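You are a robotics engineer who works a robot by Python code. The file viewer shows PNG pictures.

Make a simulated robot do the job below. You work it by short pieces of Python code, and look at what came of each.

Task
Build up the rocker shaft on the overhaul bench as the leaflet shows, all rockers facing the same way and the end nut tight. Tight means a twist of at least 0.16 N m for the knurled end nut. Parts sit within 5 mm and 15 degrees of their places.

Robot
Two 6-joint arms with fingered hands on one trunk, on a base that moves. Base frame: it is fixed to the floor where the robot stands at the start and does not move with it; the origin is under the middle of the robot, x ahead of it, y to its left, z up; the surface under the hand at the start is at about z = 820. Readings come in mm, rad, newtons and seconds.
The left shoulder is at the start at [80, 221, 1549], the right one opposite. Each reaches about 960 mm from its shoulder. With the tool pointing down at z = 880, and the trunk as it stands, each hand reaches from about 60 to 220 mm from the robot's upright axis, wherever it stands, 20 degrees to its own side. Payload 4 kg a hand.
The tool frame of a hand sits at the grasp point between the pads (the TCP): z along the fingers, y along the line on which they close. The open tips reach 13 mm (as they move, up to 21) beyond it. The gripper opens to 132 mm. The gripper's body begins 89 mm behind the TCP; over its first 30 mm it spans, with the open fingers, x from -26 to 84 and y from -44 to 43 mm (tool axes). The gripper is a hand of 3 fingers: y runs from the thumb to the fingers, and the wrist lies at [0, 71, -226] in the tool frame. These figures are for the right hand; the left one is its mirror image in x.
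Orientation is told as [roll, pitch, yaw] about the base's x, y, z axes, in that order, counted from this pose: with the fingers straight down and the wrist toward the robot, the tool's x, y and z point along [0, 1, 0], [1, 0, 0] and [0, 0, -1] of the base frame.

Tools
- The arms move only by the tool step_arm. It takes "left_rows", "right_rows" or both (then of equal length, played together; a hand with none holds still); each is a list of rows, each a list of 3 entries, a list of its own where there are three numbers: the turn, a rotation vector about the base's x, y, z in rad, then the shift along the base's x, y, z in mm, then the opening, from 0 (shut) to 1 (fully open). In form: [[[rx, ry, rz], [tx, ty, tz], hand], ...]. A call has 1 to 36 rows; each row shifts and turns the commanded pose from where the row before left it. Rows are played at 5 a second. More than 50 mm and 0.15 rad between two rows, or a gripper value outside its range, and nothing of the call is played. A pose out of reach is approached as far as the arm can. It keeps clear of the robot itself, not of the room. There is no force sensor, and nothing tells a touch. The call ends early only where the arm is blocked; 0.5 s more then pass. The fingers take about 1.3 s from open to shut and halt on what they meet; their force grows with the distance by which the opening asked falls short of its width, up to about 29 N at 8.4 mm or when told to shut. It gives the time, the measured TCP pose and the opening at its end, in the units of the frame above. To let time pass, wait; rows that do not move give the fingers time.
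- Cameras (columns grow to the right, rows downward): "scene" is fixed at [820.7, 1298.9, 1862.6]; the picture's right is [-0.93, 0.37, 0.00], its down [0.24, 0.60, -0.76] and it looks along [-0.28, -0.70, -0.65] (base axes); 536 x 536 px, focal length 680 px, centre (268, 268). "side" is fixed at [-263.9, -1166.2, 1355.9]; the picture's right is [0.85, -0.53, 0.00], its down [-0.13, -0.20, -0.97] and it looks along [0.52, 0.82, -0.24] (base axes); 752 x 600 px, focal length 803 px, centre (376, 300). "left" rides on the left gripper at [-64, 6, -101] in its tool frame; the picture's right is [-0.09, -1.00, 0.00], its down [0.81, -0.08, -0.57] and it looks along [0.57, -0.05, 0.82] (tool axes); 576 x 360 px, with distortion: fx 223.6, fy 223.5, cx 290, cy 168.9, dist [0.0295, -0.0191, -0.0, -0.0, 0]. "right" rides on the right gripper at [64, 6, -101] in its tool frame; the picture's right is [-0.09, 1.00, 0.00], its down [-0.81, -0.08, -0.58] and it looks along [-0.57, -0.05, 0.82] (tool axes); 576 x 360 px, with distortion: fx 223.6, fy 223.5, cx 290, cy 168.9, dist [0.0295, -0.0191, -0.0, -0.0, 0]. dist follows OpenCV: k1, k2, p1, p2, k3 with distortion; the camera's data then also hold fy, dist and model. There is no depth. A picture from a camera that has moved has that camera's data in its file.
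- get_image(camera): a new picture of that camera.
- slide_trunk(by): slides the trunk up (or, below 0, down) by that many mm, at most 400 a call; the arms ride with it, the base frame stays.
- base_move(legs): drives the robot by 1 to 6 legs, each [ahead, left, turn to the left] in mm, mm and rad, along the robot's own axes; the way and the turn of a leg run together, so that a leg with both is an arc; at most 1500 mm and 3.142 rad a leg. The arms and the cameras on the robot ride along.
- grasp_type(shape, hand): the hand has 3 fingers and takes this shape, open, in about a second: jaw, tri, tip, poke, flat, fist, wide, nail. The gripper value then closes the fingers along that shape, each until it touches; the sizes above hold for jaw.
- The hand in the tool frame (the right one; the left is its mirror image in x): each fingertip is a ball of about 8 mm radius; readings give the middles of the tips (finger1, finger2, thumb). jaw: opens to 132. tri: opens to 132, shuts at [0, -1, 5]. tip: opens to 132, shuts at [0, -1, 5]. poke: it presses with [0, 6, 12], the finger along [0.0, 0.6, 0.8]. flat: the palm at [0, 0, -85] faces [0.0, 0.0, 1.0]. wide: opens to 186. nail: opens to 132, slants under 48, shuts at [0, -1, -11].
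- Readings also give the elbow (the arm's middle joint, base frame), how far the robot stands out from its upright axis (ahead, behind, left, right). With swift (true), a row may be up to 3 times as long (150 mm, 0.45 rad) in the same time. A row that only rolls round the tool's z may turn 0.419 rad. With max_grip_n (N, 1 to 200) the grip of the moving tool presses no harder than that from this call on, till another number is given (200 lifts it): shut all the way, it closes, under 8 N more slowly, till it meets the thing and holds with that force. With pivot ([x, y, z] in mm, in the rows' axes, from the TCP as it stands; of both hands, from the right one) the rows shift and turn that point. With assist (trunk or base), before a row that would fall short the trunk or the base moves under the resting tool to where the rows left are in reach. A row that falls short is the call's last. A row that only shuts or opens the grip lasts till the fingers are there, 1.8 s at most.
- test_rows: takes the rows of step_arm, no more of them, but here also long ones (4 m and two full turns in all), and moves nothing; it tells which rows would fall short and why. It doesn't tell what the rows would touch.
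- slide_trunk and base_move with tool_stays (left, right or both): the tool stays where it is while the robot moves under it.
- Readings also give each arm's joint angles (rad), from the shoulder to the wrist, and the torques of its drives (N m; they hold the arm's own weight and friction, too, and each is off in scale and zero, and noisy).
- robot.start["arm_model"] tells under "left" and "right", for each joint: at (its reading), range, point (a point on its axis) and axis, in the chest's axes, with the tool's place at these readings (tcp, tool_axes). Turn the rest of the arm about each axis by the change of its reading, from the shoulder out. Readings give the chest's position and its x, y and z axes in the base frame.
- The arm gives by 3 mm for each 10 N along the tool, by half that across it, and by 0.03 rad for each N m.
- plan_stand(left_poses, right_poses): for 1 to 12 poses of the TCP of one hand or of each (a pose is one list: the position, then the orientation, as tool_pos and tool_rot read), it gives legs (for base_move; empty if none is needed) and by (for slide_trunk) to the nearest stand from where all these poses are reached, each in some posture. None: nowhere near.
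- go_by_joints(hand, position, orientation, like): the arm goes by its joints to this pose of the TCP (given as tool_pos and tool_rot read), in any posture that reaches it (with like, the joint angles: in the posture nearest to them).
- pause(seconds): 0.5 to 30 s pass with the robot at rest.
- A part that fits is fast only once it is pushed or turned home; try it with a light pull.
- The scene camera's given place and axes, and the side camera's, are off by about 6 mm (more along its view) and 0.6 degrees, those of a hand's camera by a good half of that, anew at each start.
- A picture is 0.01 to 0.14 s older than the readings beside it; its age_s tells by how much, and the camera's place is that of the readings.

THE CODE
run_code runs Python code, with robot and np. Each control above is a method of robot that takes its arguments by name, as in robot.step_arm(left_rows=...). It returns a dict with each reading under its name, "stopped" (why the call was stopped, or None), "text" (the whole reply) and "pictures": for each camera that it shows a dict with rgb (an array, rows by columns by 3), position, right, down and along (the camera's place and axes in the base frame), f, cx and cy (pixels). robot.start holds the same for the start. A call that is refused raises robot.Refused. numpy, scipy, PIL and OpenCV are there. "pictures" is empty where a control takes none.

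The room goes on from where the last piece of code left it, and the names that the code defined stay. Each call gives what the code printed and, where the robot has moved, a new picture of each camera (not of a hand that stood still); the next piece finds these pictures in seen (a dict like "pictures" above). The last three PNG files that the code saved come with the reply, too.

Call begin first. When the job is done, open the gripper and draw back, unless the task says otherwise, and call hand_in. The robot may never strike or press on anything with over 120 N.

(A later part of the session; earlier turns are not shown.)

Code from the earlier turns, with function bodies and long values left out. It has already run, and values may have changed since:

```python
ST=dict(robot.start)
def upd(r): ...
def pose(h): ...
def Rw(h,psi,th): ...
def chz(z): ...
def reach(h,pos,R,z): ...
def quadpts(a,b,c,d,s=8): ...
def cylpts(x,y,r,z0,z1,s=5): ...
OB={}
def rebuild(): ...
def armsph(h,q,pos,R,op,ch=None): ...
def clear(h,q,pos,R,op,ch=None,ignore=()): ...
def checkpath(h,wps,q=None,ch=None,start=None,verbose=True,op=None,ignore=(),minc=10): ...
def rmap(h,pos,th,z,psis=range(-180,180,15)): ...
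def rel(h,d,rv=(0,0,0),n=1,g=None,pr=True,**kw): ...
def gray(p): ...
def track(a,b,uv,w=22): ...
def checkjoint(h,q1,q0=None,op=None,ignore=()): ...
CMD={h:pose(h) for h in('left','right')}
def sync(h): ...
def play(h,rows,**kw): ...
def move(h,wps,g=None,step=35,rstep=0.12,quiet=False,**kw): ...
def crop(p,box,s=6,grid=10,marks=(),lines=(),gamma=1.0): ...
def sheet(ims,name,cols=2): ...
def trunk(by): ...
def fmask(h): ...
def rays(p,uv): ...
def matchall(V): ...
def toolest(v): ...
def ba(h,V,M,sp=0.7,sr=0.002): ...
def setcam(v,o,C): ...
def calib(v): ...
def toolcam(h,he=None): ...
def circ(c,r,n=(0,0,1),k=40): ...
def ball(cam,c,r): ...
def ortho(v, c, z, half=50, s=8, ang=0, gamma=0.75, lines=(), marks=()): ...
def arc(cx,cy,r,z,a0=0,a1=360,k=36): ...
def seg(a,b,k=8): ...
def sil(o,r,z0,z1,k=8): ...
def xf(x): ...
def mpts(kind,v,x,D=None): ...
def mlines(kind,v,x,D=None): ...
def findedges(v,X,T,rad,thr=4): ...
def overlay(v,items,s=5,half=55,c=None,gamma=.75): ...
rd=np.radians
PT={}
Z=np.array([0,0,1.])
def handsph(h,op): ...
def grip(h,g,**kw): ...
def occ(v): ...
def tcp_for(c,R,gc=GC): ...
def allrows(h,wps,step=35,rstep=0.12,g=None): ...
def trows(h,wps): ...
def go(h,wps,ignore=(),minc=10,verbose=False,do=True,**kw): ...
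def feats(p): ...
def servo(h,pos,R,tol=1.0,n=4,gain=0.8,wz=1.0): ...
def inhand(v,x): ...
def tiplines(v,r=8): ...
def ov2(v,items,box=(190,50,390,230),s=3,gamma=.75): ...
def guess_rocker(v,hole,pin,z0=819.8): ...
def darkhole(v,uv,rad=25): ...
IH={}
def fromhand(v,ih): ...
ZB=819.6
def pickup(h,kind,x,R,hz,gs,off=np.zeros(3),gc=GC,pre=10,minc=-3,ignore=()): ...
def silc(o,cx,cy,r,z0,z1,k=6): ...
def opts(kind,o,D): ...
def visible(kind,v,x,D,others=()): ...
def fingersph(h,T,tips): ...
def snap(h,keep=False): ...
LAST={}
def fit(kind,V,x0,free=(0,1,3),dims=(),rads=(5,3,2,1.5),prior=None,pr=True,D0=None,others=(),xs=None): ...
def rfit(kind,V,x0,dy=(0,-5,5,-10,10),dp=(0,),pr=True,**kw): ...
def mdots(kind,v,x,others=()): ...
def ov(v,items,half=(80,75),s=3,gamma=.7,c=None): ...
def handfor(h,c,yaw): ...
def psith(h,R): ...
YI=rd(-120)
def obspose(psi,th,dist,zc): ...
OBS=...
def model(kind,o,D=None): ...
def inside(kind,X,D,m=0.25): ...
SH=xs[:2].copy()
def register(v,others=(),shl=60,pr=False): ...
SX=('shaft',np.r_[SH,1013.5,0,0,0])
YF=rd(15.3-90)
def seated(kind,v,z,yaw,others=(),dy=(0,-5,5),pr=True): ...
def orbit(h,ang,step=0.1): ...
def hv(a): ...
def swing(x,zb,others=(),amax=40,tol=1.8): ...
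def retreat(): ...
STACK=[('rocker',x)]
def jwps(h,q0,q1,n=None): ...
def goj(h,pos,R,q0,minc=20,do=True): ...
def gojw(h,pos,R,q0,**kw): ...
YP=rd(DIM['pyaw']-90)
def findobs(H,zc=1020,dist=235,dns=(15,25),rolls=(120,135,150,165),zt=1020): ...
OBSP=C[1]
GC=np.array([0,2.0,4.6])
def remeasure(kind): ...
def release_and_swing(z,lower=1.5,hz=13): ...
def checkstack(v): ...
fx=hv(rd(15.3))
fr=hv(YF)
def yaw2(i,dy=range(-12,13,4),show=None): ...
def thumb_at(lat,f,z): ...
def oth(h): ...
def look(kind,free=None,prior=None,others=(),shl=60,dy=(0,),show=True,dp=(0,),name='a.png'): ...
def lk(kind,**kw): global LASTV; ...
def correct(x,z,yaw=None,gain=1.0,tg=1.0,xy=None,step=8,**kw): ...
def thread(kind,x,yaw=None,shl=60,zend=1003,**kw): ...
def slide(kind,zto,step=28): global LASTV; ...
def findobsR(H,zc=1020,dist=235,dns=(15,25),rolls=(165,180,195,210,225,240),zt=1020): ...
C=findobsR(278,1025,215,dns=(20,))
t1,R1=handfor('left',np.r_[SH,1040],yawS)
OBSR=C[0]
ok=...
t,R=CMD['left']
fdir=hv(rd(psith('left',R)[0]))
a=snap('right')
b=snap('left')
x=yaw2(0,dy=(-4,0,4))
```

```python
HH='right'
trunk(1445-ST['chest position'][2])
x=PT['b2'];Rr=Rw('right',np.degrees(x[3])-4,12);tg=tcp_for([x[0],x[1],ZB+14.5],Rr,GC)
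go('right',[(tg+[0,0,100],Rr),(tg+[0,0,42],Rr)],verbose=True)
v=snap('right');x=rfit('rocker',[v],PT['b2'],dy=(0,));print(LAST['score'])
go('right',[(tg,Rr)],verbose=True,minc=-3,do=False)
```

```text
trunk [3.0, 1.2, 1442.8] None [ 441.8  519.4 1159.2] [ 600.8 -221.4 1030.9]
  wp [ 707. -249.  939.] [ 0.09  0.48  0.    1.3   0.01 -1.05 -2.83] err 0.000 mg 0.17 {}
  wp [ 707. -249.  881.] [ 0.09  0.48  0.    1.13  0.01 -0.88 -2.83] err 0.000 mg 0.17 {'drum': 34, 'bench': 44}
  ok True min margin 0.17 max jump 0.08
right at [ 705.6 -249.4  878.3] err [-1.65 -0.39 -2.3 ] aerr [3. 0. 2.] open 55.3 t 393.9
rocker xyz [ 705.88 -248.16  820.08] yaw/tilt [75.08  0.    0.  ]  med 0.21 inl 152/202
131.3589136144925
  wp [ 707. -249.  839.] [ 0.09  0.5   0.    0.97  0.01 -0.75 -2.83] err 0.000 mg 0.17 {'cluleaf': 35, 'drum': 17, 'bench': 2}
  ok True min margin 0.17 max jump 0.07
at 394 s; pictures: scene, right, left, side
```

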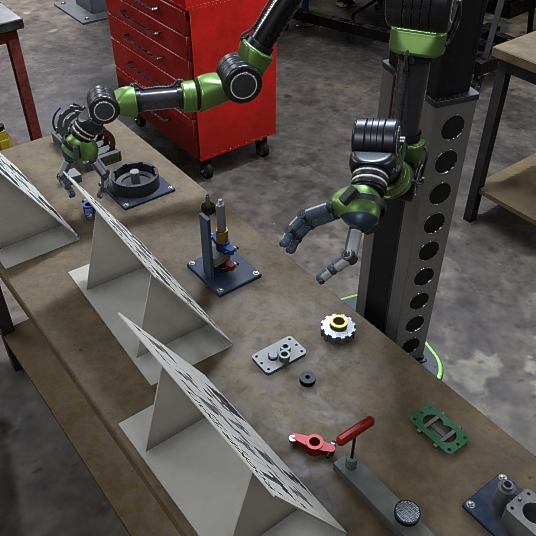

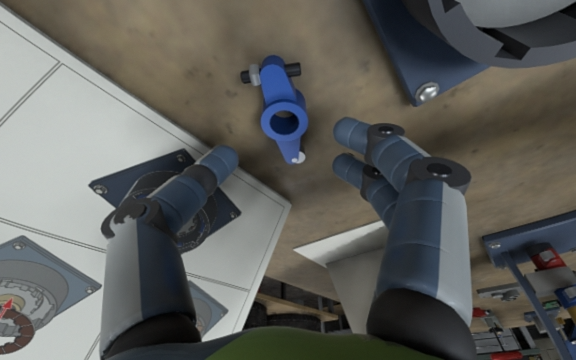

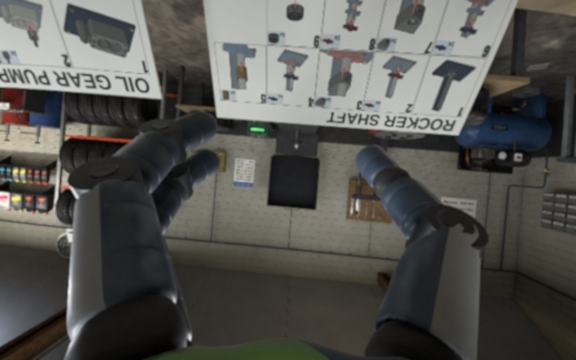

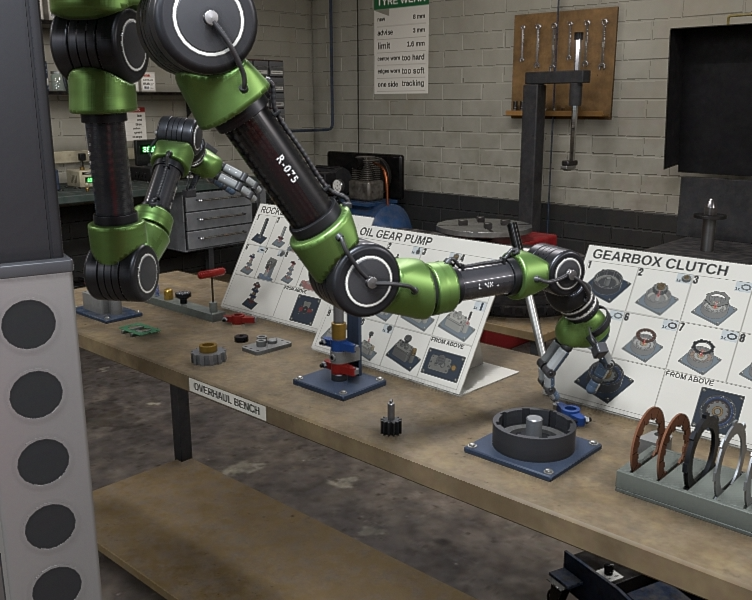

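```python
v,x=pickup('right','rocker',x,Rr,14.5,(0.33,0.27,0.22,0.18),gc=GC)
x=rfit('rocker',[v],x,dy=(0,-4,4,-8,8));IH['right']=inhand(v,x)
rel('right',[0,0,16],n=2,pr=False);rel('right',[0,0,40],n=2,pr=False)
v,x=remeasure('rocker')
sheet([ov(v,[('rocker',x)],half=(65,70),s=3)],'a.png',1)
for p_ in([520,-110],[500,-190]):
    rmap('right',p_+[880],12,1545,range(-50,1,10));rmap('right',p_+[838],25,1545,range(130,191,15))
```

```text
servo 1 err [ 0.65 -0.66  0.09] aerr [4. 2. 1.]
rocker xyz [ 706.84 -248.02  819.6 ] yaw/tilt [75.05  0.    0.  ]  med 0.17 inl 140/201
residual [ 0.05 -0.44  0.15] 1
rocker xyz [ 705.98 -247.84  819.6 ] yaw/tilt [73.06  0.    0.  ]  med 0.28 inl 104/173
held: open 26.8 [ 12.5  19.5   4.7 -12.   19.6   5.   -0.1 -20.    3.5] in hand [ 2.78  2.29 20.21]
rocker xyz [ 705.93 -247.85  819.6 ] yaw/tilt [72.75  0.    0.  ]  med 0.24 inl 110/175
rocker xyz [ 706.25 -247.22  874.08] yaw/tilt [73.12  1.29 -0.72]  med 0.19 inl 117/179
moved in hand [-0.22 -0.19 -0.05]
r [520, -110, 880] th 12 z 1545  -50:0.04(-0.3) -40:0.08(-0.4) -30:0.14(-0.6) -20:0.22(-0.7) -10:0.31(-0.9) 0:0.41(-1.0)
r [520, -110, 838] th 25 z 1545  130:0.80(2.2) 145:0.74(2.0) 160:0.48(1.8)
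r [500, -190, 880] th 12 z 1545  -50:0.04(-0.4) -40:0.10(-0.6) -30:0.18(-0.7) -20:0.28(-0.9) -10:0.38(-1.0) 0:0.49(-1.2)
r [500, -190, 838] th 25 z 1545  130:0.81(2.1) 145:0.67(1.9) 160:0.57(1.7) 175:0.40(1.5)
at 403 s; pictures: scene, right, side, a.png
```

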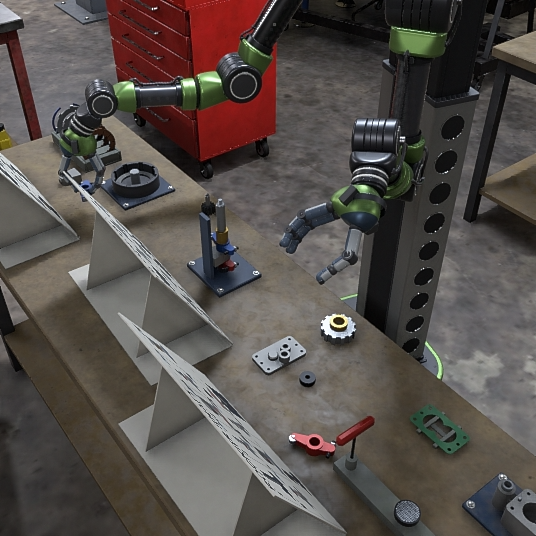

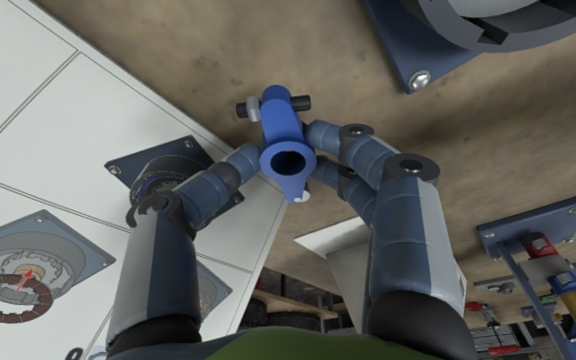

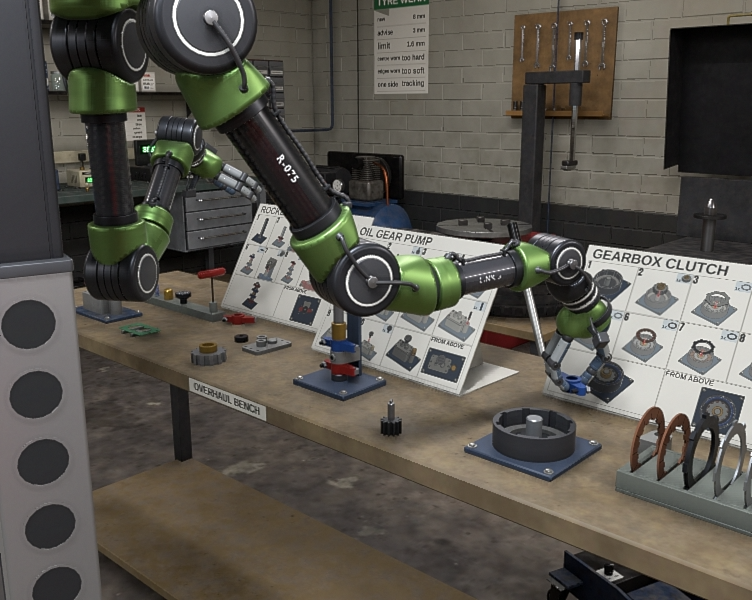

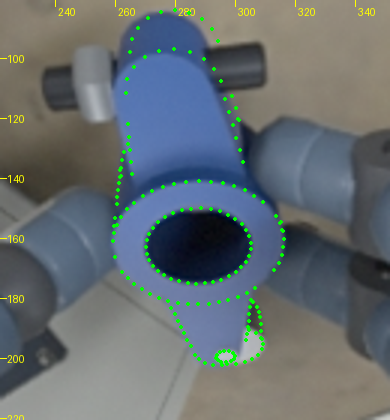

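```python
def putdown(h,kind,xy,yaw,gopen,via=(),lift=35):
    t,R=handfor(h,np.r_[xy,ZB],yaw);print(psith(h,R))
    go(h,list(via)+[(t+Z*25,R),(t+Z*9,R)],minc=3,quiet=True)
    v=snap(h);dz=ZB+0.3-fromhand(v,IH[h])[2];rel(h,[0,0,dz],n=3,pr=False)
    v=snap(h);dz=ZB+0.3-fromhand(v,IH[h])[2]
    if dz<-1.2: rel(h,[0,0,dz],pr=False)
    x=fromhand(snap(h),IH[h])
    for g in gopen: rel(h,[0,0,0],g=g,pr=False)
    rel(h,[0,0,lift],n=2,pr=False)
    v=snap(h);x[2]=ZB;x[4:]=0;x=rfit(kind,[v],x,dy=(0,-4,4),free=(0,1,3) if kind in('rocker','ped') else (0,1));return v,x
go('right',[([660,-200,905],Rw('right',60,12)),([560,-150,890],Rw('right',30,12))],quiet=True)
upd(robot.slide_trunk(by=100,tool_stays='right'));sync('left');sync('right');print(ST['chest position'],pose('right')[0])
v,x=putdown('right','rocker',[505,-130],rd(-22),(0.27,0.42));PT['b2']=x
go('right',[([480,-165,950],Rw('right',20,15))],quiet=True)
gojw('right',[475,-160,950],Rw('right',170,3),[0,0,0,1.7,0.6,-1.4,2.0],minc=25)
Rr=Rw('right',np.degrees(x[3])+180,25);tg=tcp_for([x[0],x[1],ZB+15.5],Rr,GC)
go('right',[(tg+[0,0,40],Rr)],verbose=True)
v=snap('right');x=rfit('rocker',[v],PT['b2'],dy=(0,));print(LAST['score'])
go('right',[(tg,Rr)],verbose=True,minc=-3,do=False)
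```

```text
[2.8, 1.0, 1542.5] [ 559.9 -150.8  887.2]
(np.float64(-23.925472555047058), np.float64(10.721983403924762))
rocker xyz [ 504.8  -130.36  819.6 ] yaw/tilt [-22.57   0.     0.  ]  med 0.17 inl 151/202
right at [ 475.8 -160.5  951.7] err [ 0.8 -0.5  1.7] aerr [ 2. -7. -2.] open 54.8 t 426.1
  wp [ 507. -129.  879.] [ 0.02  0.36  0.    0.95  0.8  -1.46  1.95] err 0.000 mg 0.55 {'bench': 41}
  ok True min margin 0.41 max jump 0.14
right at [ 507.1 -130.8  881.5] err [-0.26 -1.54  2.23] aerr [-3.  2. -3.] open 54.8 t 427.3
rocker xyz [ 505.22 -131.46  819.6 ] yaw/tilt [-21.88   0.     0.  ]  med 0.26 inl 151/211
111.42966342667425
  wp [ 507. -129.  839.] [ 0.02  0.43  0.    0.71  0.83 -1.35  1.83] err 0.000 mg 0.66 {'gear': 47, 'bench': 1}
  ok True min margin 0.57 max jump 0.10
at 427 s; pictures: scene, right, left, side
```

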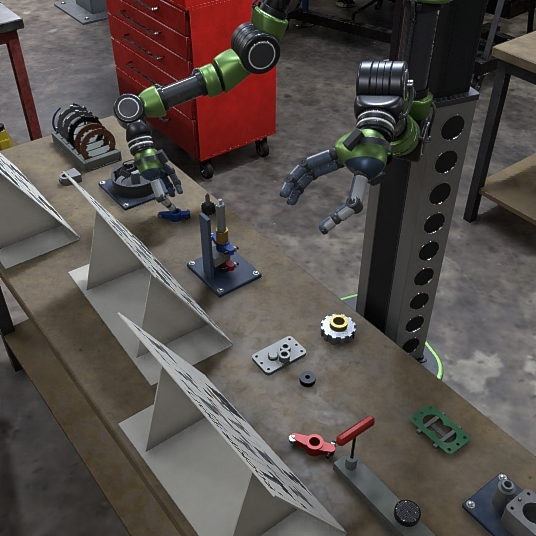

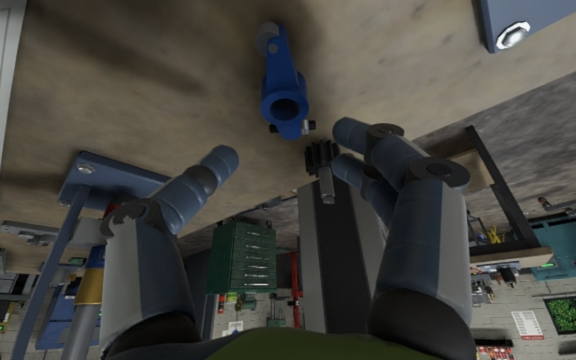

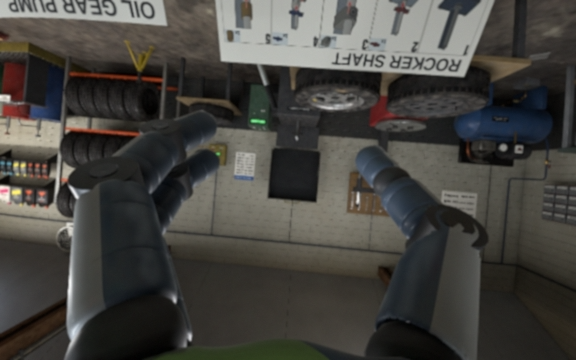

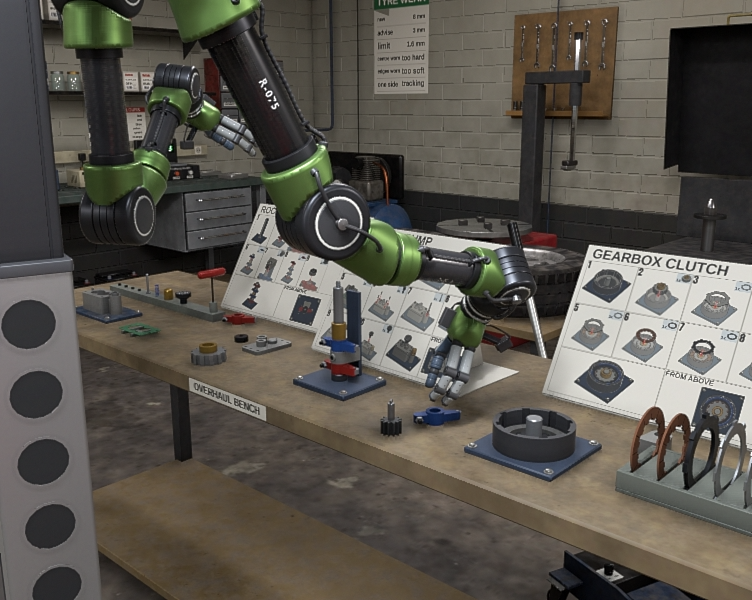

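```python
v,x=pickup('right','rocker',x,Rr,15.5,(0.33,0.27,0.22,0.18),gc=GC)
x=rfit('rocker',[v],x,dy=(0,-4,4,-8,8));IH['right']=inhand(v,x)
rel('right',[0,0,16],n=2,pr=False);rel('right',[0,0,40],n=2,pr=False)
v,x=remeasure('rocker');assert LAST['score']>60
go('right',[([470,-150,955],Rw('right',165,5))],quiet=True)
gojw('right',[460,-150,1000],Rw('right',45,20),[-0.3,0,0,1.8,-0.6,-1.3,-1.8],minc=35)
remeasure('rocker')
t1,R1=handfor('right',np.r_[SH,1042],YI);print(t1,psith('right',R1))
go('right',[([450,-20,1066],R1),(t1+Z*5,R1),(t1,R1)])
go('left',[([420,480,1130],Rw('left',0,35)),([410,320,1000],Rw('left',-15,20)),OBS],g=1.0)
x=lk('rocker',show=False)
correct(x,1029,YI);x=lk('rocker',show=False)
correct(x,1018,gain=.8,tg=.7);x=lk('rocker')
```

```text
servo 0 err [-0.61 -1.02  0.96] aerr [-2. -3. -1.]
rocker xyz [ 505.43 -131.71  819.6 ] yaw/tilt [-21.7   0.    0. ]  med 0.33 inl 135/210
residual [-0.63  0.27 -0.3 ] 1
rocker xyz [ 505.46 -131.77  819.6 ] yaw/tilt [-23.22   0.     0.  ]  med 0.43 inl 114/188
held: open 28.5 [ 12.   19.6   5.2 -11.9  21.1   4.4   0.2 -20.3   2. ] in hand [ 6.56  2.55 19.07]
rocker xyz [ 505.46 -131.77  819.6 ] yaw/tilt [-23.22   0.     0.  ]  med 0.43 inl 114/188
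rocker xyz [ 504.07 -131.29  873.31] yaw/tilt [-22.73   1.4    2.44]  med 0.21 inl 138/184
moved in hand [-1.52 -0.67  1.85]
right at [ 461.9 -151.3 1001.3] err [ 1.9 -1.3  1.3] aerr [-2.  2.  5.] open 27.9 t 449.1
rocker xyz [ 461.82 -147.85  980.08] yaw/tilt [-134.8    -1.11    0.47]  med 0.14 inl 141/182
moved in hand [ 0.04  0.1  -0.46]
[ 459.96  116.45 1062.91] (np.float64(59.80302989374841), np.float64(20.954854574597356))
right at [ 460.   115.  1064.4] err [ 0.04 -1.45  1.49] aerr [-6.  3. -7.] open 27.9 t 451.7
left at [388.9 215.7 982.2] err [-0.27  1.06  0.85] aerr [-1. -1.  2.] open 131.4 t 455.5
off [ 0.42 -1.18] z 1044.5 yaw/tilt [-120.07    0.23   -0.16] sc 168 shifts [ 0.1 -0.2  1.2] [-0.2  0.8 -1.1] in hand [ 5.02  1.89 20.37]
off [-1.33  0.8 ] z 1028.9 yaw/tilt [-119.69   -0.38   -0.25] sc 152 shifts [-0.1 -0.8 -0.2] [-0.3  0.9 -1.3] in hand [ 5.39  1.72 20.02]
off [ 1.11 -0.87] z 1019.1 yaw/tilt [-119.82   -0.18   -0.59] sc 169 shifts [-0.8 -1.1  0.9] [-0.5  1.  -1.2] in hand [ 5.36  1.64 19.75]
at 458 s; pictures: scene, right, left, side, a.png
```

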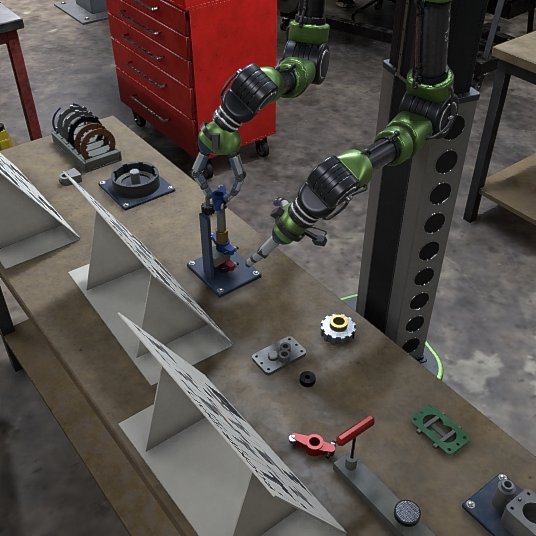

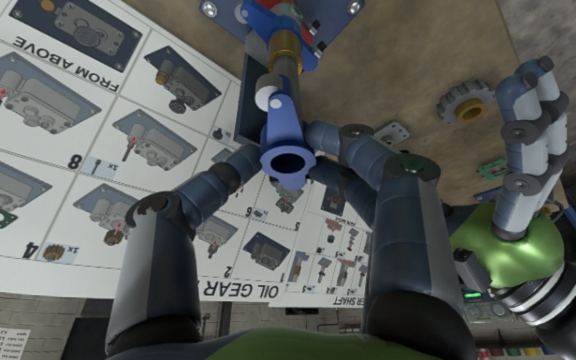

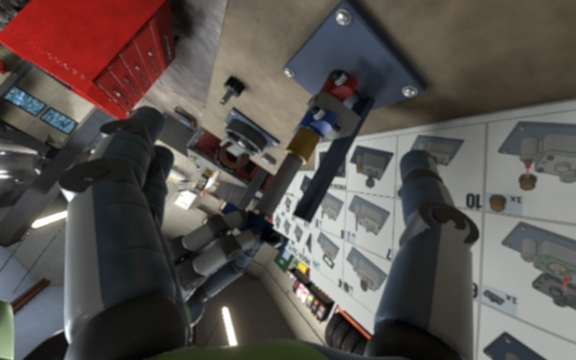

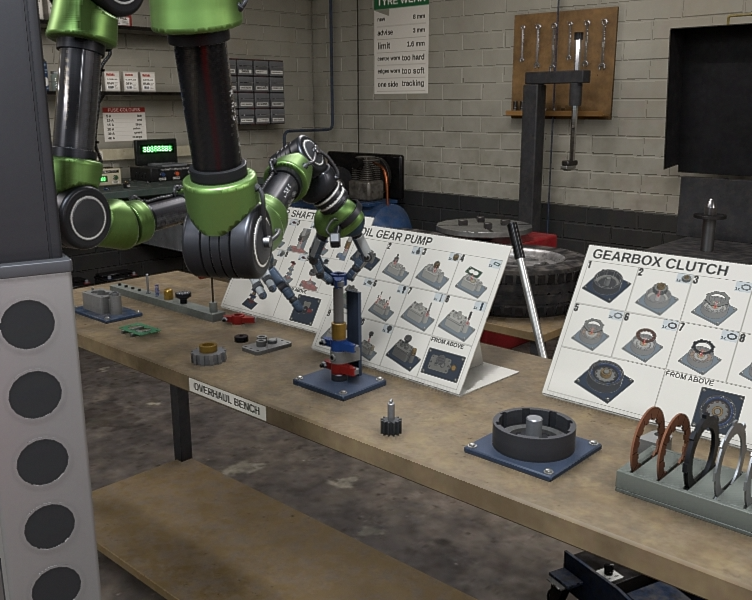

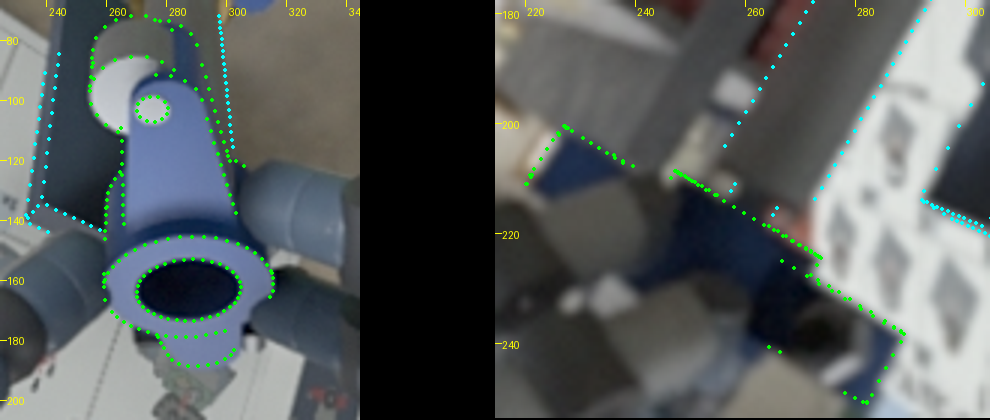

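```python
def release_and_swing(z,lower=1.5,hz=13,amax=38):
    rel('right',[0,0,-lower],pr=False)
    rel('right',[0,0,0],g=0.26,pr=False);rel('right',[0,0,0],g=0.33,pr=False)
    STACK.append(('rocker',np.r_[SH,z,YI,0,0]));i=len(STACK)-1
    x=yaw2(i,dy=(-8,-4,0,4,8));zb=x[2]
    assert abs(zb-z)<3.5
    R=Rw('right',np.degrees(x[3])+180,22)
    tA=tcp_for(np.r_[SH,zb+hz]+hv(x[3])*31,R,np.array([0,0,4.6]))
    go('right',[(tA,R)],minc=0,step=8,quiet=True,ignore=('stack',))
    v=servo('right',tA,R,1.5,n=3)
    rel('right',[0,0,0],g=0.16,pr=False)
    go('right',orbit('right',rd(amax)),minc=0,quiet=True,ignore=('stack',))
    STACK[i][1][3]+=rd(amax-2)
    return yaw2(i,show='b.png')
def yaw2(i,dy=range(-12,13,4),show=None,shl=None):
    a=snap('right');b=snap('left');k,x=STACK[i];oth_=STACK[:i]+STACK[i+1:]
    for u in(a,b): register(u,STACK,shl=60)
    x=rfit(k,[a,b],np.r_[SH,x[2],x[3],0,0],dy=dy,free=(2,3),prior={2:1.5},others=[SX]+oth_,rads=(3,2,1.5))
    STACK[i]=(k,x);print('  yaw error %.1f'%np.degrees(x[3]-YF))
    if show: sheet([ov(a,[STACK[i]],half=(50,45),s=3.5,gamma=.55),ov(b,[STACK[i]],half=(35,30),s=5,gamma=.55)],show)
    return x
x,ok=thread('rocker',x,shl=60)
if ok:
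    t,R=CMD['right'];okp,_,_=checkpath('right',[(t-[0,0,x[2]-945],R)],minc=-2)
    if okp: x,ok=slide('rocker',947)
    if okp and ok: x=release_and_swing(944.5)
```

```text
off [ 0.47 -0.64] z 1017.0 yaw/tilt [-119.75   -0.01    0.05] sc 180 shifts [-0.9 -0.8  0.3] [-0.4  0.9 -1.2] in hand [ 5.32  1.68 19.88]
off [-0.58 -0.53] z 1010.1 yaw/tilt [-119.59    0.39    0.44] sc 138 shifts [-0.4 -1.   0.1] [-0.6  1.  -1.2] in hand [ 5.62  1.96 19.04]
off [-0.5 -0.8] z 1002.0 yaw/tilt [-119.59    0.95    0.59] sc 123 shifts [ 0.  -0.4 -0.3] [-0.8  1.2 -1.1] in hand [ 5.48  2.21 19.02]
  wp [460. 117. 964.] [-0.82  0.09  0.    1.6  -0.62 -1.25 -1.6 ] err 0.000 mg 0.76 {'shaft': 4, 'post': 10, 'stack': 3}
  ok True min margin 0.65 max jump 0.05
z 1002.3 shift in hand [-0.44 -0.3   1.3 ] turn 0.7 lag [ 0.18 -0.7   1.32]
z 975.5 shift in hand [-0.23 -0.4   1.09] turn 1.1 lag [0.69 0.13 2.44]
z 946.0 shift in hand [-0.16 -0.25  1.14] turn 1.1 lag [-0.03 -0.29  0.95]
rocker xyz [459.38 119.75 945.62] yaw/tilt [-119.58    0.      0.  ]  med 0.49 inl 122/215
  yaw error -44.9
servo 1 err [-1.44  0.2   0.09] aerr [ 2. -5.  2.]
rocker xyz [459.38 119.75 945.34] yaw/tilt [-90.24   0.     0.  ]  med 0.48 inl 125/224
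  yaw error -15.5
at 470 s; pictures: scene, right, side, a.png, b.png
```

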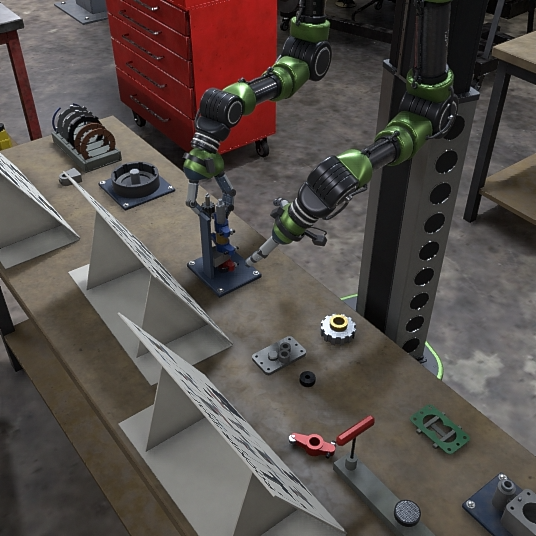

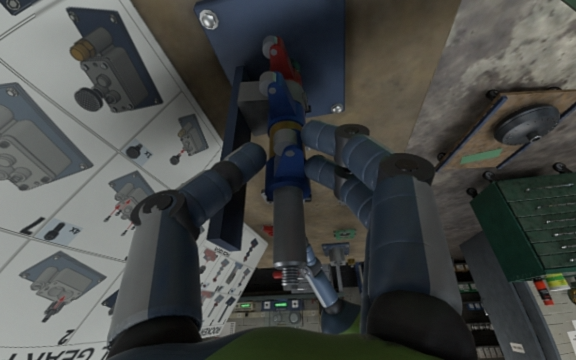

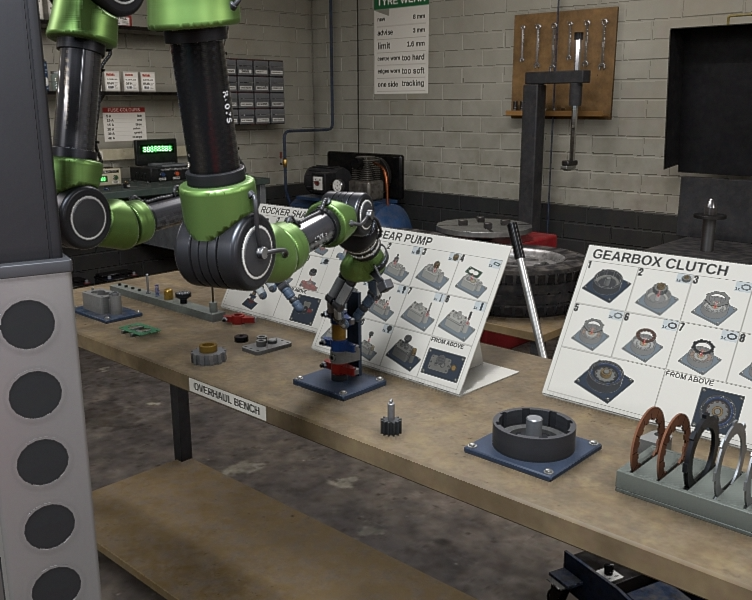

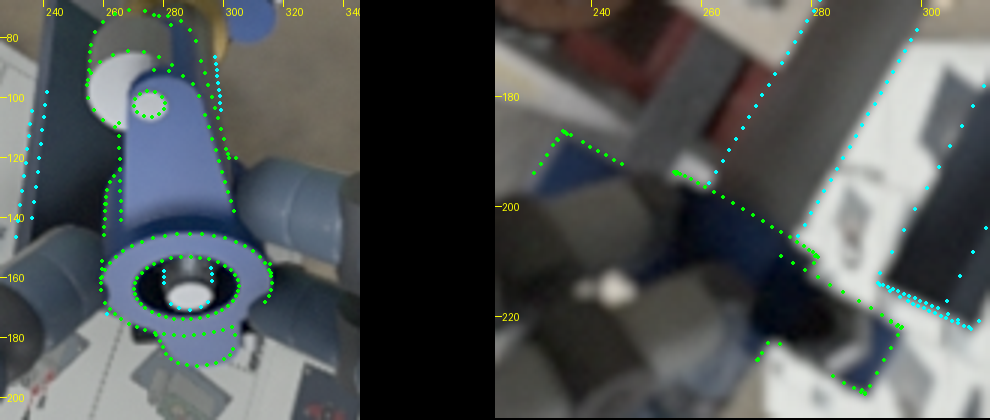

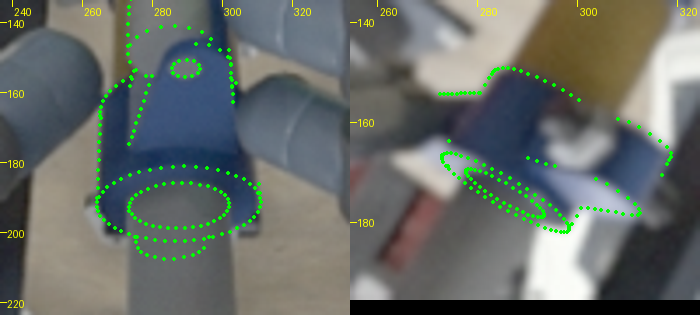

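```python
def nudge(i,tol=2.0,n=4):
    for k in range(n):
        x=STACK[i][1];e=YF-x[3]
        if e<rd(tol): break
        d=np.clip(e*21,0.8,4);rel('right',hv(x[3]+np.pi/2)*d,n=2,pr=False)
        STACK[i][1][3]+=d/22;x=yaw2(i,dy=(-8,-4,0,4,8),show='a.png')
    return STACK[i][1]
x=nudge(4,n=3)
```

```text
rocker xyz [459.38 119.75 945.19] yaw/tilt [-79.84   0.     0.  ]  med 0.34 inl 137/206
  yaw error -5.1
rocker xyz [459.38 119.75 945.21] yaw/tilt [-74.   0.   0.]  med 0.40 inl 144/209
  yaw error 0.7
at 472 s; pictures: scene, right, side, a.png
```

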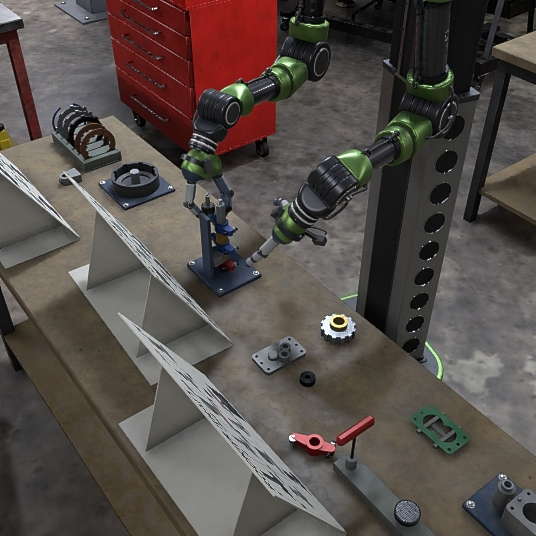

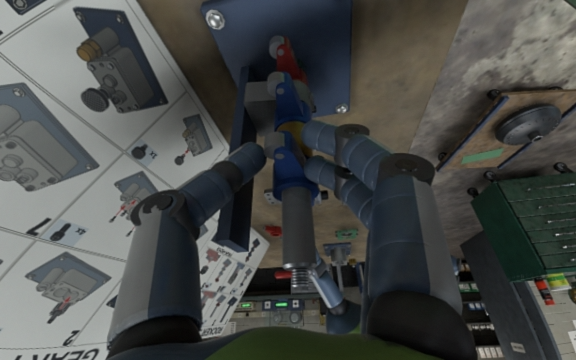

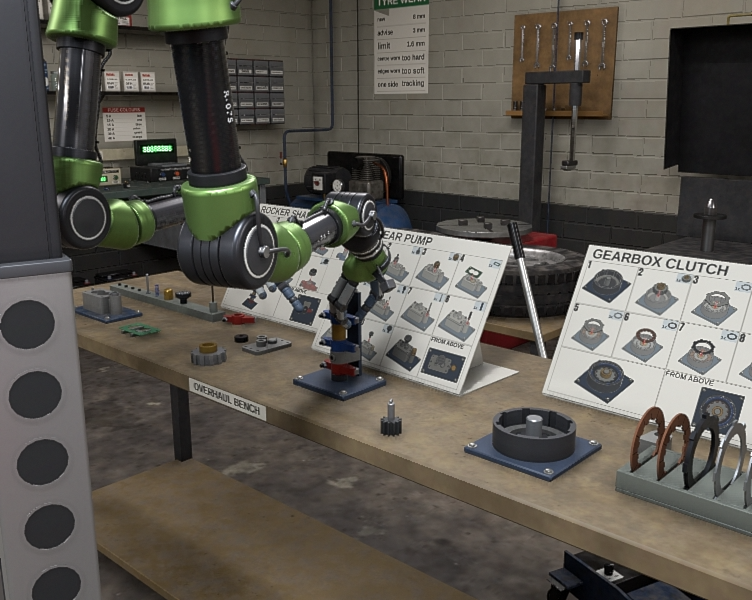

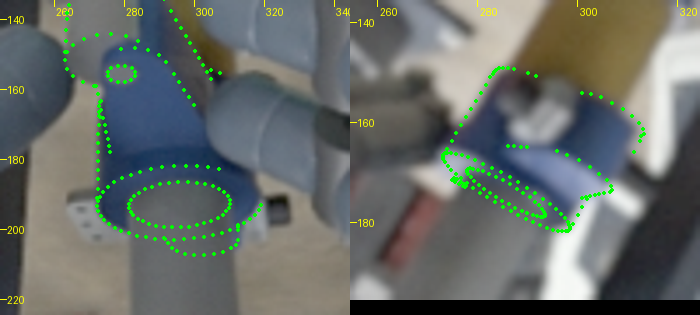

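```python
grip('right',0.28)
t,R=CMD['right'];o=hv(YF)
go('right',[(t+o*30+Z*6,R),(t+o*60-fx*20+Z*30,Rw('right',78,15))],minc=0,step=15,quiet=True,ignore=('stack',))
grip('right',0.45)
for i in(4,2,0): yaw2(i,dy=(-4,0,4))
OB['stack']=np.vstack([cylpts(*SH,17,830,967,4)]+[cylpts(*(SH+fr[:2]*s),8,850,962,4) for s in(-30,-20,20,30,39)]);rebuild()
go('left',[([420,320,1020],Rw('left',-15,20)),([420,480,1130],Rw('left',0,35)),([440,520,1260],Rw('left',10,55))],quiet=True)
go('right',[([490,-100,1030],Rw('right',70,10)),([640,-260,1170],Rw('right',30,20))],quiet=True)
trunk(1335-ST['chest position'][2])
x=PT['p2'];psi=np.degrees(x[3])-90-6
Rp=Rw('right',psi,0);off=np.array([0,9.,0]);tg=tcp_for(np.r_[x[:2],ZB+14]+hv(x[3]+np.pi/2)*9,Rp,np.array([0,0,4.6]));print(psi,tg)
go('right',[(tg+[-10,15,120],Rp),(tg+[0,0,60],Rp),(tg,Rp)],verbose=True,minc=-3,do=False)
go('right',[(tg+[-10,15,120],Rp),(tg+[0,0,60],Rp)])
v=snap('right');x=rfit('ped',[v],PT['p2'],dy=(0,));print(LAST['score'])
```

```text
right open 36.1 [[12.4, 25.9, 4.6], [-11.8, 25.8, 4.5], [-0.1, -27.6, 3.9]]
right open 58.3 [[12.2, 37.0, 4.4], [-11.9, 37.5, 5.1], [0.1, -38.0, 3.7]]
rocker xyz [459.38 119.75 945.3 ] yaw/tilt [-73.58   0.     0.  ]  med 0.38 inl 166/250
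  yaw error 1.1
rocker xyz [459.38 119.75 891.2 ] yaw/tilt [-74.81   0.     0.  ]  med 0.38 inl 139/226
  yaw error -0.1
rocker xyz [459.38 119.75 845.  ] yaw/tilt [-75.27   0.     0.  ]  med 0.32 inl 106/137
  yaw error -0.6
trunk [3.0, 0.8, 1336.4] None [ 442.9  521.3 1053.2] [ 640.5 -256.3  965.9]
10.064850800199906 [ 731.36 -409.67  838.2 ]
  wp [ 721. -395.  958.] [ 0.16  0.83  0.    1.06 -0.65 -1.61 -2.03] err 0.000 mg 0.40 {}
  wp [ 731. -410.  898.] [ 0.18  0.85  0.    0.85 -0.65 -1.44 -1.93] err 0.000 mg 0.56 {}
  wp [ 731. -410.  838.] [ 0.18  0.88  0.    0.62 -0.68 -1.29 -1.81] err 0.000 mg 0.59 {'drum': 45, 'rack': 22, 'bench': 4}
  ok True min margin 0.37 max jump 0.11
right at [ 734.4 -410.2  893.6] err [ 3.04 -0.53 -4.6 ] aerr [ 1. -7. -3.] open 58.2 t 487.2
ped xyz [ 740.78 -408.25  819.4 ] yaw/tilt [106.05   0.     0.  ]  med 0.10 inl 111/111
99.48201454695
at 487 s; pictures: scene, right, left, side
```

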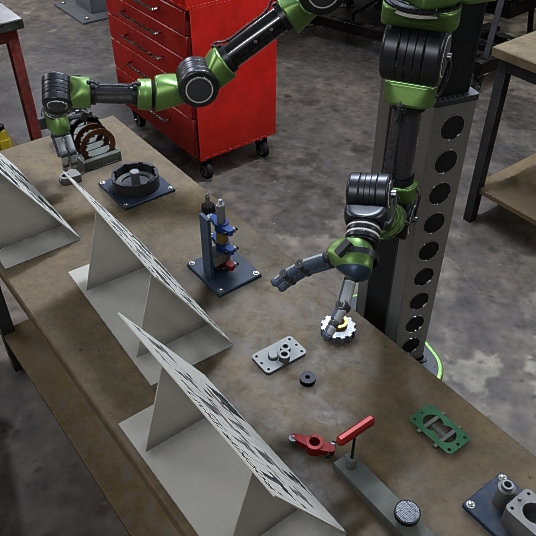

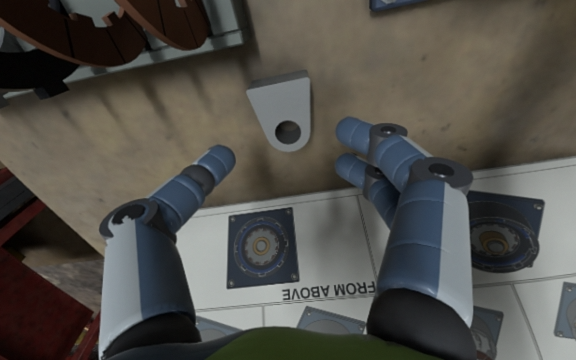

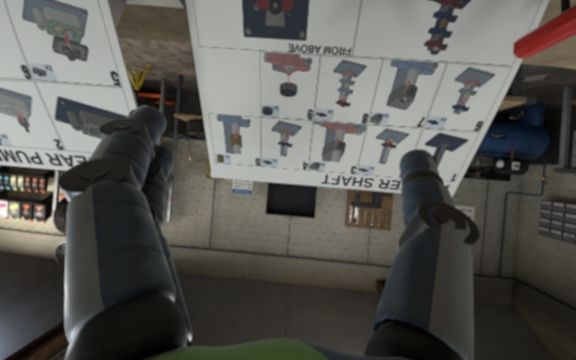

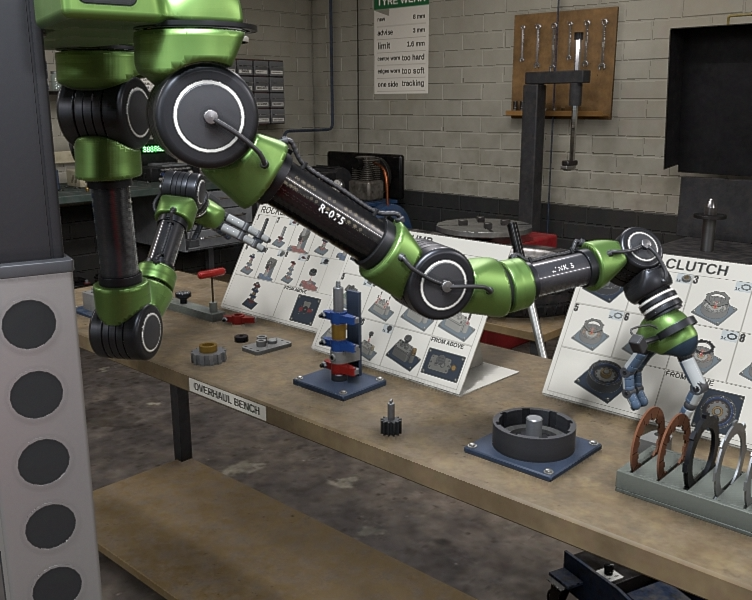

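```python
v=servo('right',tg+[0,0,40],Rp,2,n=3)
v,x=pickup('right','ped',x,Rp,14,(0.37,0.32,0.275,0.23),off=off,gc=np.array([0,1.0,4.6]),pre=14)
rel('right',[0,0,16],n=2,pr=False);rel('right',[0,0,50],n=2,pr=False)
v,x=remeasure('ped');assert LAST['score']>50
sheet([ov(v,[('ped',x)],half=(65,70),s=2.5)],'a.png',1)
go('right',[([720,-330,925],Rw('right',20,0)),([650,-190,915],Rw('right',30,0))],quiet=True)
upd(robot.slide_trunk(by=100,tool_stays='right'));sync('left');sync('right');print(ST['chest position'],pose('right')[0])
go('right',[([540,-150,890],Rw('right',20,0))],quiet=True)
upd(robot.slide_trunk(by=110,tool_stays='right'));sync('left');sync('right');print(ST['chest position'],pose('right')[0])
rmap('right',[500,-135,880],0,1545,range(-40,1,10));rmap('right',[500,-135,838],24,1545,range(150,200,10))
```

```text
servo 2 err [-0.52 -0.36  2.17] aerr [ 1. -5.  3.]
servo 1 err [ 0.55 -0.16 -0.6 ] aerr [ 2. -4.  1.]
ped xyz [ 740.78 -407.37  819.6 ] yaw/tilt [105.78   0.     0.  ]  med 0.14 inl 110/110
residual [ 0.3  -0.36  0.15] 0
ped xyz [ 741.01 -407.34  819.6 ] yaw/tilt [105.75   0.     0.  ]  med 0.17 inl 110/110
held: open 34.8 [ 11.9  24.3   5.9 -12.4  24.8   5.1   0.2 -23.3   3.1] in hand [-8.55  2.2  18.29]
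ped xyz [ 739.91 -409.    886.69] yaw/tilt [105.59  -0.94  -0.98]  med 0.14 inl 105/110
moved in hand [-0.21 -1.08  0.32]
[4.1, 1.7, 1435.3] [ 649.2 -190.7  913. ]
[2.8, 1.3, 1545.8] [ 540.5 -148.9  892.9]
r [500, -135, 880] th 0 z 1545  -40:0.03(-0.6) -30:0.08(-0.8) -20:0.15(-0.9) -10:0.22(-1.1) 0:0.31(-1.2)
r [500, -135, 838] th 24 z 1545  150:0.71(1.9) 160:0.63(1.8) 170:0.58(1.7) 180:0.41(1.5)
at 506 s; pictures: scene, right, left, side, a.png
```

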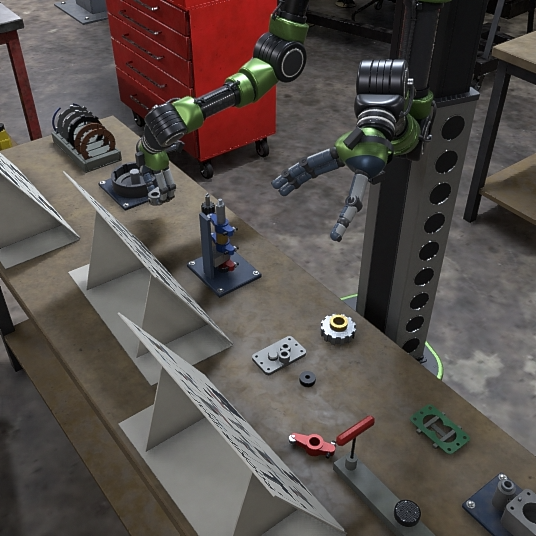

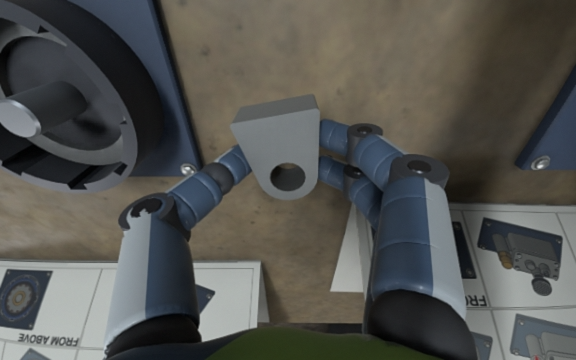

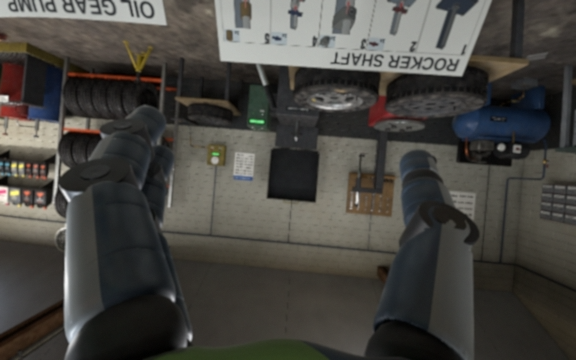

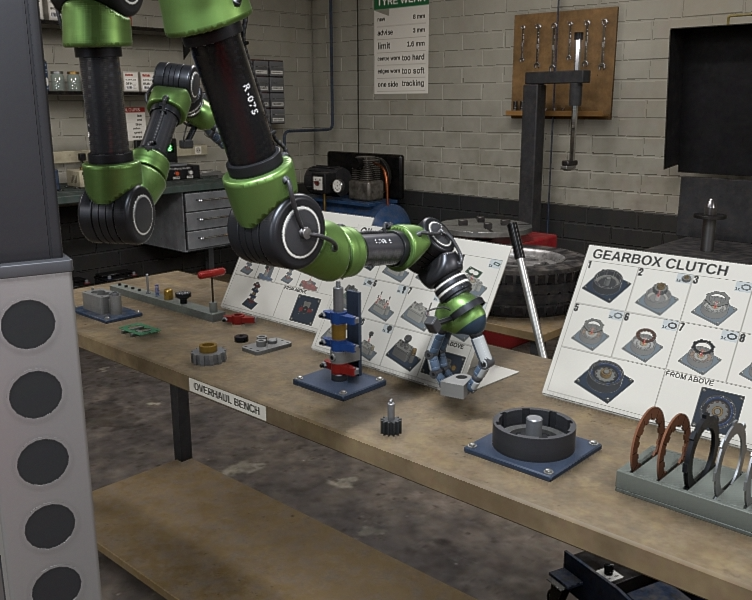

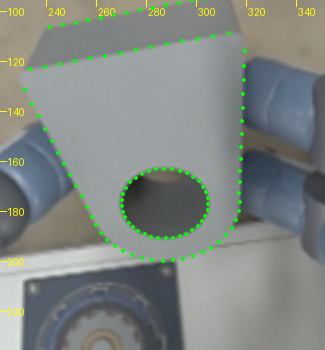

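```python
v,x=putdown('right','ped',[493,-150],rd(85),(0.31,0.45),lift=32);PT['p2']=x
go('right',[([480,-165,945],Rw('right',20,15))],quiet=True)
gojw('right',[478,-160,935],Rw('right',172,3),[0,0,0,1.7,0.6,-1.4,2.0],minc=25)
psi=np.degrees(x[3])+90+11
Rp=Rw('right',psi,23);tg=tcp_for(np.r_[x[:2],ZB+15]+hv(x[3]+np.pi/2)*4,Rp);print(psi,tg)
go('right',[(tg+[0,0,45],Rw('right',psi-5,15)),(tg+[0,0,26],Rp)],verbose=True)
v=snap('right');x=rfit('ped',[v],x,dy=(0,));print(LAST['score'])
go('right',[(tg,Rp)],verbose=True,minc=-3,do=False)
```

```text
(np.float64(-10.313087786902084), np.float64(-0.4401180056109701))
ped xyz [ 492.77 -151.11  819.6 ] yaw/tilt [84.94  0.    0.  ]  med 0.12 inl 110/110
right at [ 477.2 -160.8  935.3] err [-0.8 -0.8  0.3] aerr [-5.  4.  4.] open 59.4 t 525.4
185.94136416292224 [ 490.49 -149.78  838.83]
  wp [ 490. -150.  884.] [-0.01  0.28  0.    1.12  0.7  -1.65  1.63] err 0.000 mg 0.36 {'bench': 47}
  wp [ 490. -150.  865.] [-0.02  0.45  0.    0.77  0.67 -1.66  1.55] err 0.000 mg 0.35 {'gear': 48, 'bench': 27}
  ok True min margin 0.34 max jump 0.14
right at [ 491.  -153.1  863.8] err [ 0.51 -3.32 -1.03] aerr [-1.  2.  3.] open 59.4 t 527.0
ped xyz [ 493.49 -152.41  819.6 ] yaw/tilt [85.05  0.    0.  ]  med 0.14 inl 124/151
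110.7662642045629
  wp [ 490. -150.  839.] [-0.02  0.53  0.    0.55  0.66 -1.55  1.46] err 0.000 mg 0.46 {'drum': 37, 'gear': 45, 'bench': 1}
  ok True min margin 0.40 max jump 0.12
at 527 s; pictures: scene, right, side
```

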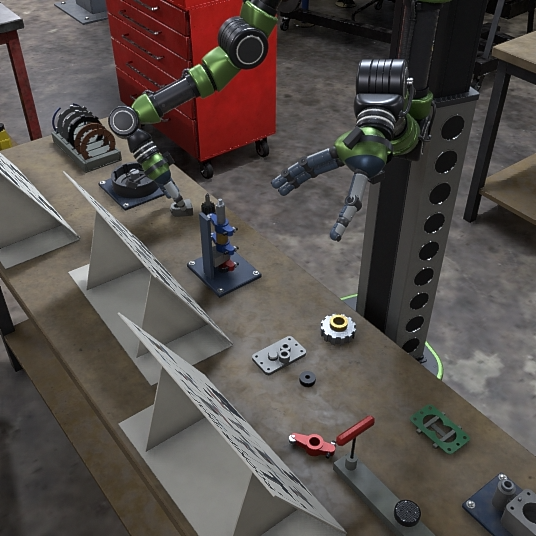

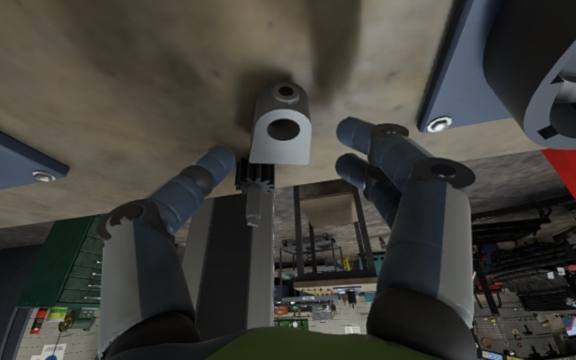

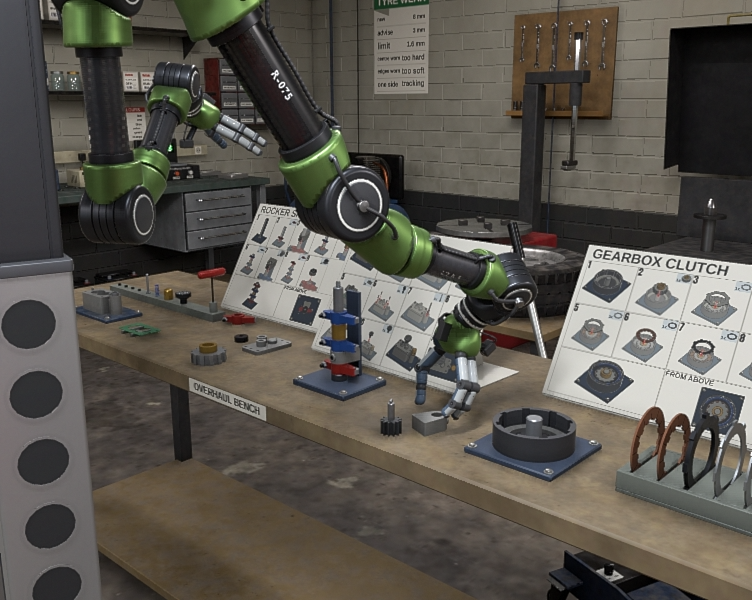

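```python
v,x=pickup('right','ped',x,Rp,15.5,(0.36,0.30,0.255,0.21),off=np.array([0,3.,0]),gc=np.array([0,2.0,4.6]),pre=10)
t,R=CMD['right']
go('right',[(t+Z*10,R),(t+Z*50,Rw('right',psi-5,12))],minc=-3,step=10,quiet=True)
v,x=remeasure('ped');assert LAST['score']>50
go('right',[([475,-175,945],Rw('right',175,-3))],quiet=True)
gojw('right',[460,-170,990],Rw('right',30,20),[-0.3,0,0,1.8,-0.6,-1.3,-1.6],minc=35)
trunk(1585-ST['chest position'][2])
remeasure('ped')
t1,R1=handfor('right',np.r_[SH,1040],YP);print(t1,psith('right',R1))
go('right',[([450,-20,1066],R1),(t1+Z*6,R1),(t1,R1)])
go('left',[([420,480,1130],Rw('left',0,35)),([415,335,1020],Rw('left',-15,20)),OBSP],g=1.0)
x=lk('ped',show=False,shl=42)
correct(x,1029,YP);x=lk('ped',show=False,shl=42)
correct(x,1018,YP,gain=.8,tg=.7);x=lk('ped',shl=42)
```

```text
servo 1 err [0.22 0.61 0.04] aerr [-1.  2.  3.]
ped xyz [ 493.28 -152.06  819.6 ] yaw/tilt [85.09  0.    0.  ]  med 0.16 inl 136/149
residual [0.44 0.04 0.21] 0
ped xyz [ 493.98 -152.01  819.6 ] yaw/tilt [85.61  0.    0.  ]  med 0.19 inl 110/125
held: open 32.3 [ 12.2  22.7   4.9 -12.5  24.    4.8   0.  -23.2   4.7] in hand [ 8.11  1.95 17.59]
ped xyz [ 495.41 -150.16  872.  ] yaw/tilt [ 80.93   0.42 -11.21]  med 0.13 inl 105/125
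moved in hand [-0.48 -0.15  0.68]
right at [ 460.2 -170.8  990.1] err [ 0.2 -0.8  0.1] aerr [6. 1. 3.] open 32.1 t 547.6
trunk [2.4, 0.5, 1583.1] None [ 442.2  520.7 1300.7] [ 460.8 -171.9 1029. ]
ped xyz [ 460.26 -170.26 1008.39] yaw/tilt [-70.07  -1.55   2.61]  med 0.15 inl 120/127
moved in hand [-0.36 -0.41  0.6 ]
[ 459.38  118.04 1060.19] (np.float64(25.559847118299945), np.float64(23.176690725487553))
right at [ 459.3  116.2 1059.9] err [-0.08 -1.84 -0.29] aerr [-1. -3.  2.] open 31.6 t 551.3
left at [438.7 242.2 981.2] err [-0.73  1.28  2.68] aerr [-5.  3. -0.] open 131.4 t 556.3
off [-1.12 -1.99] z 1041.0 yaw/tilt [-74.06   0.26   1.08] sc 128 shifts [ 0.8 -0.3 -0. ] [-0.3  0.4 -2.6] in hand [ 8.58  1.85 17.07]
off [0.32 1.55] z 1028.2 yaw/tilt [-74.1   -0.73  -0.24] sc 150 shifts [ 0.1 -0.  -0. ] [-0.7  1.6 -2. ] in hand [ 8.16  1.48 17.59]
off [0.55 0.81] z 1018.6 yaw/tilt [-74.97  -0.13  -0.57] sc 124 shifts [ 1.   0.9 -0. ] [-0.5  0.8 -2.3] in hand [ 7.31  1.26 18.8 ]
at 559 s; pictures: scene, right, left, side, a.png
```

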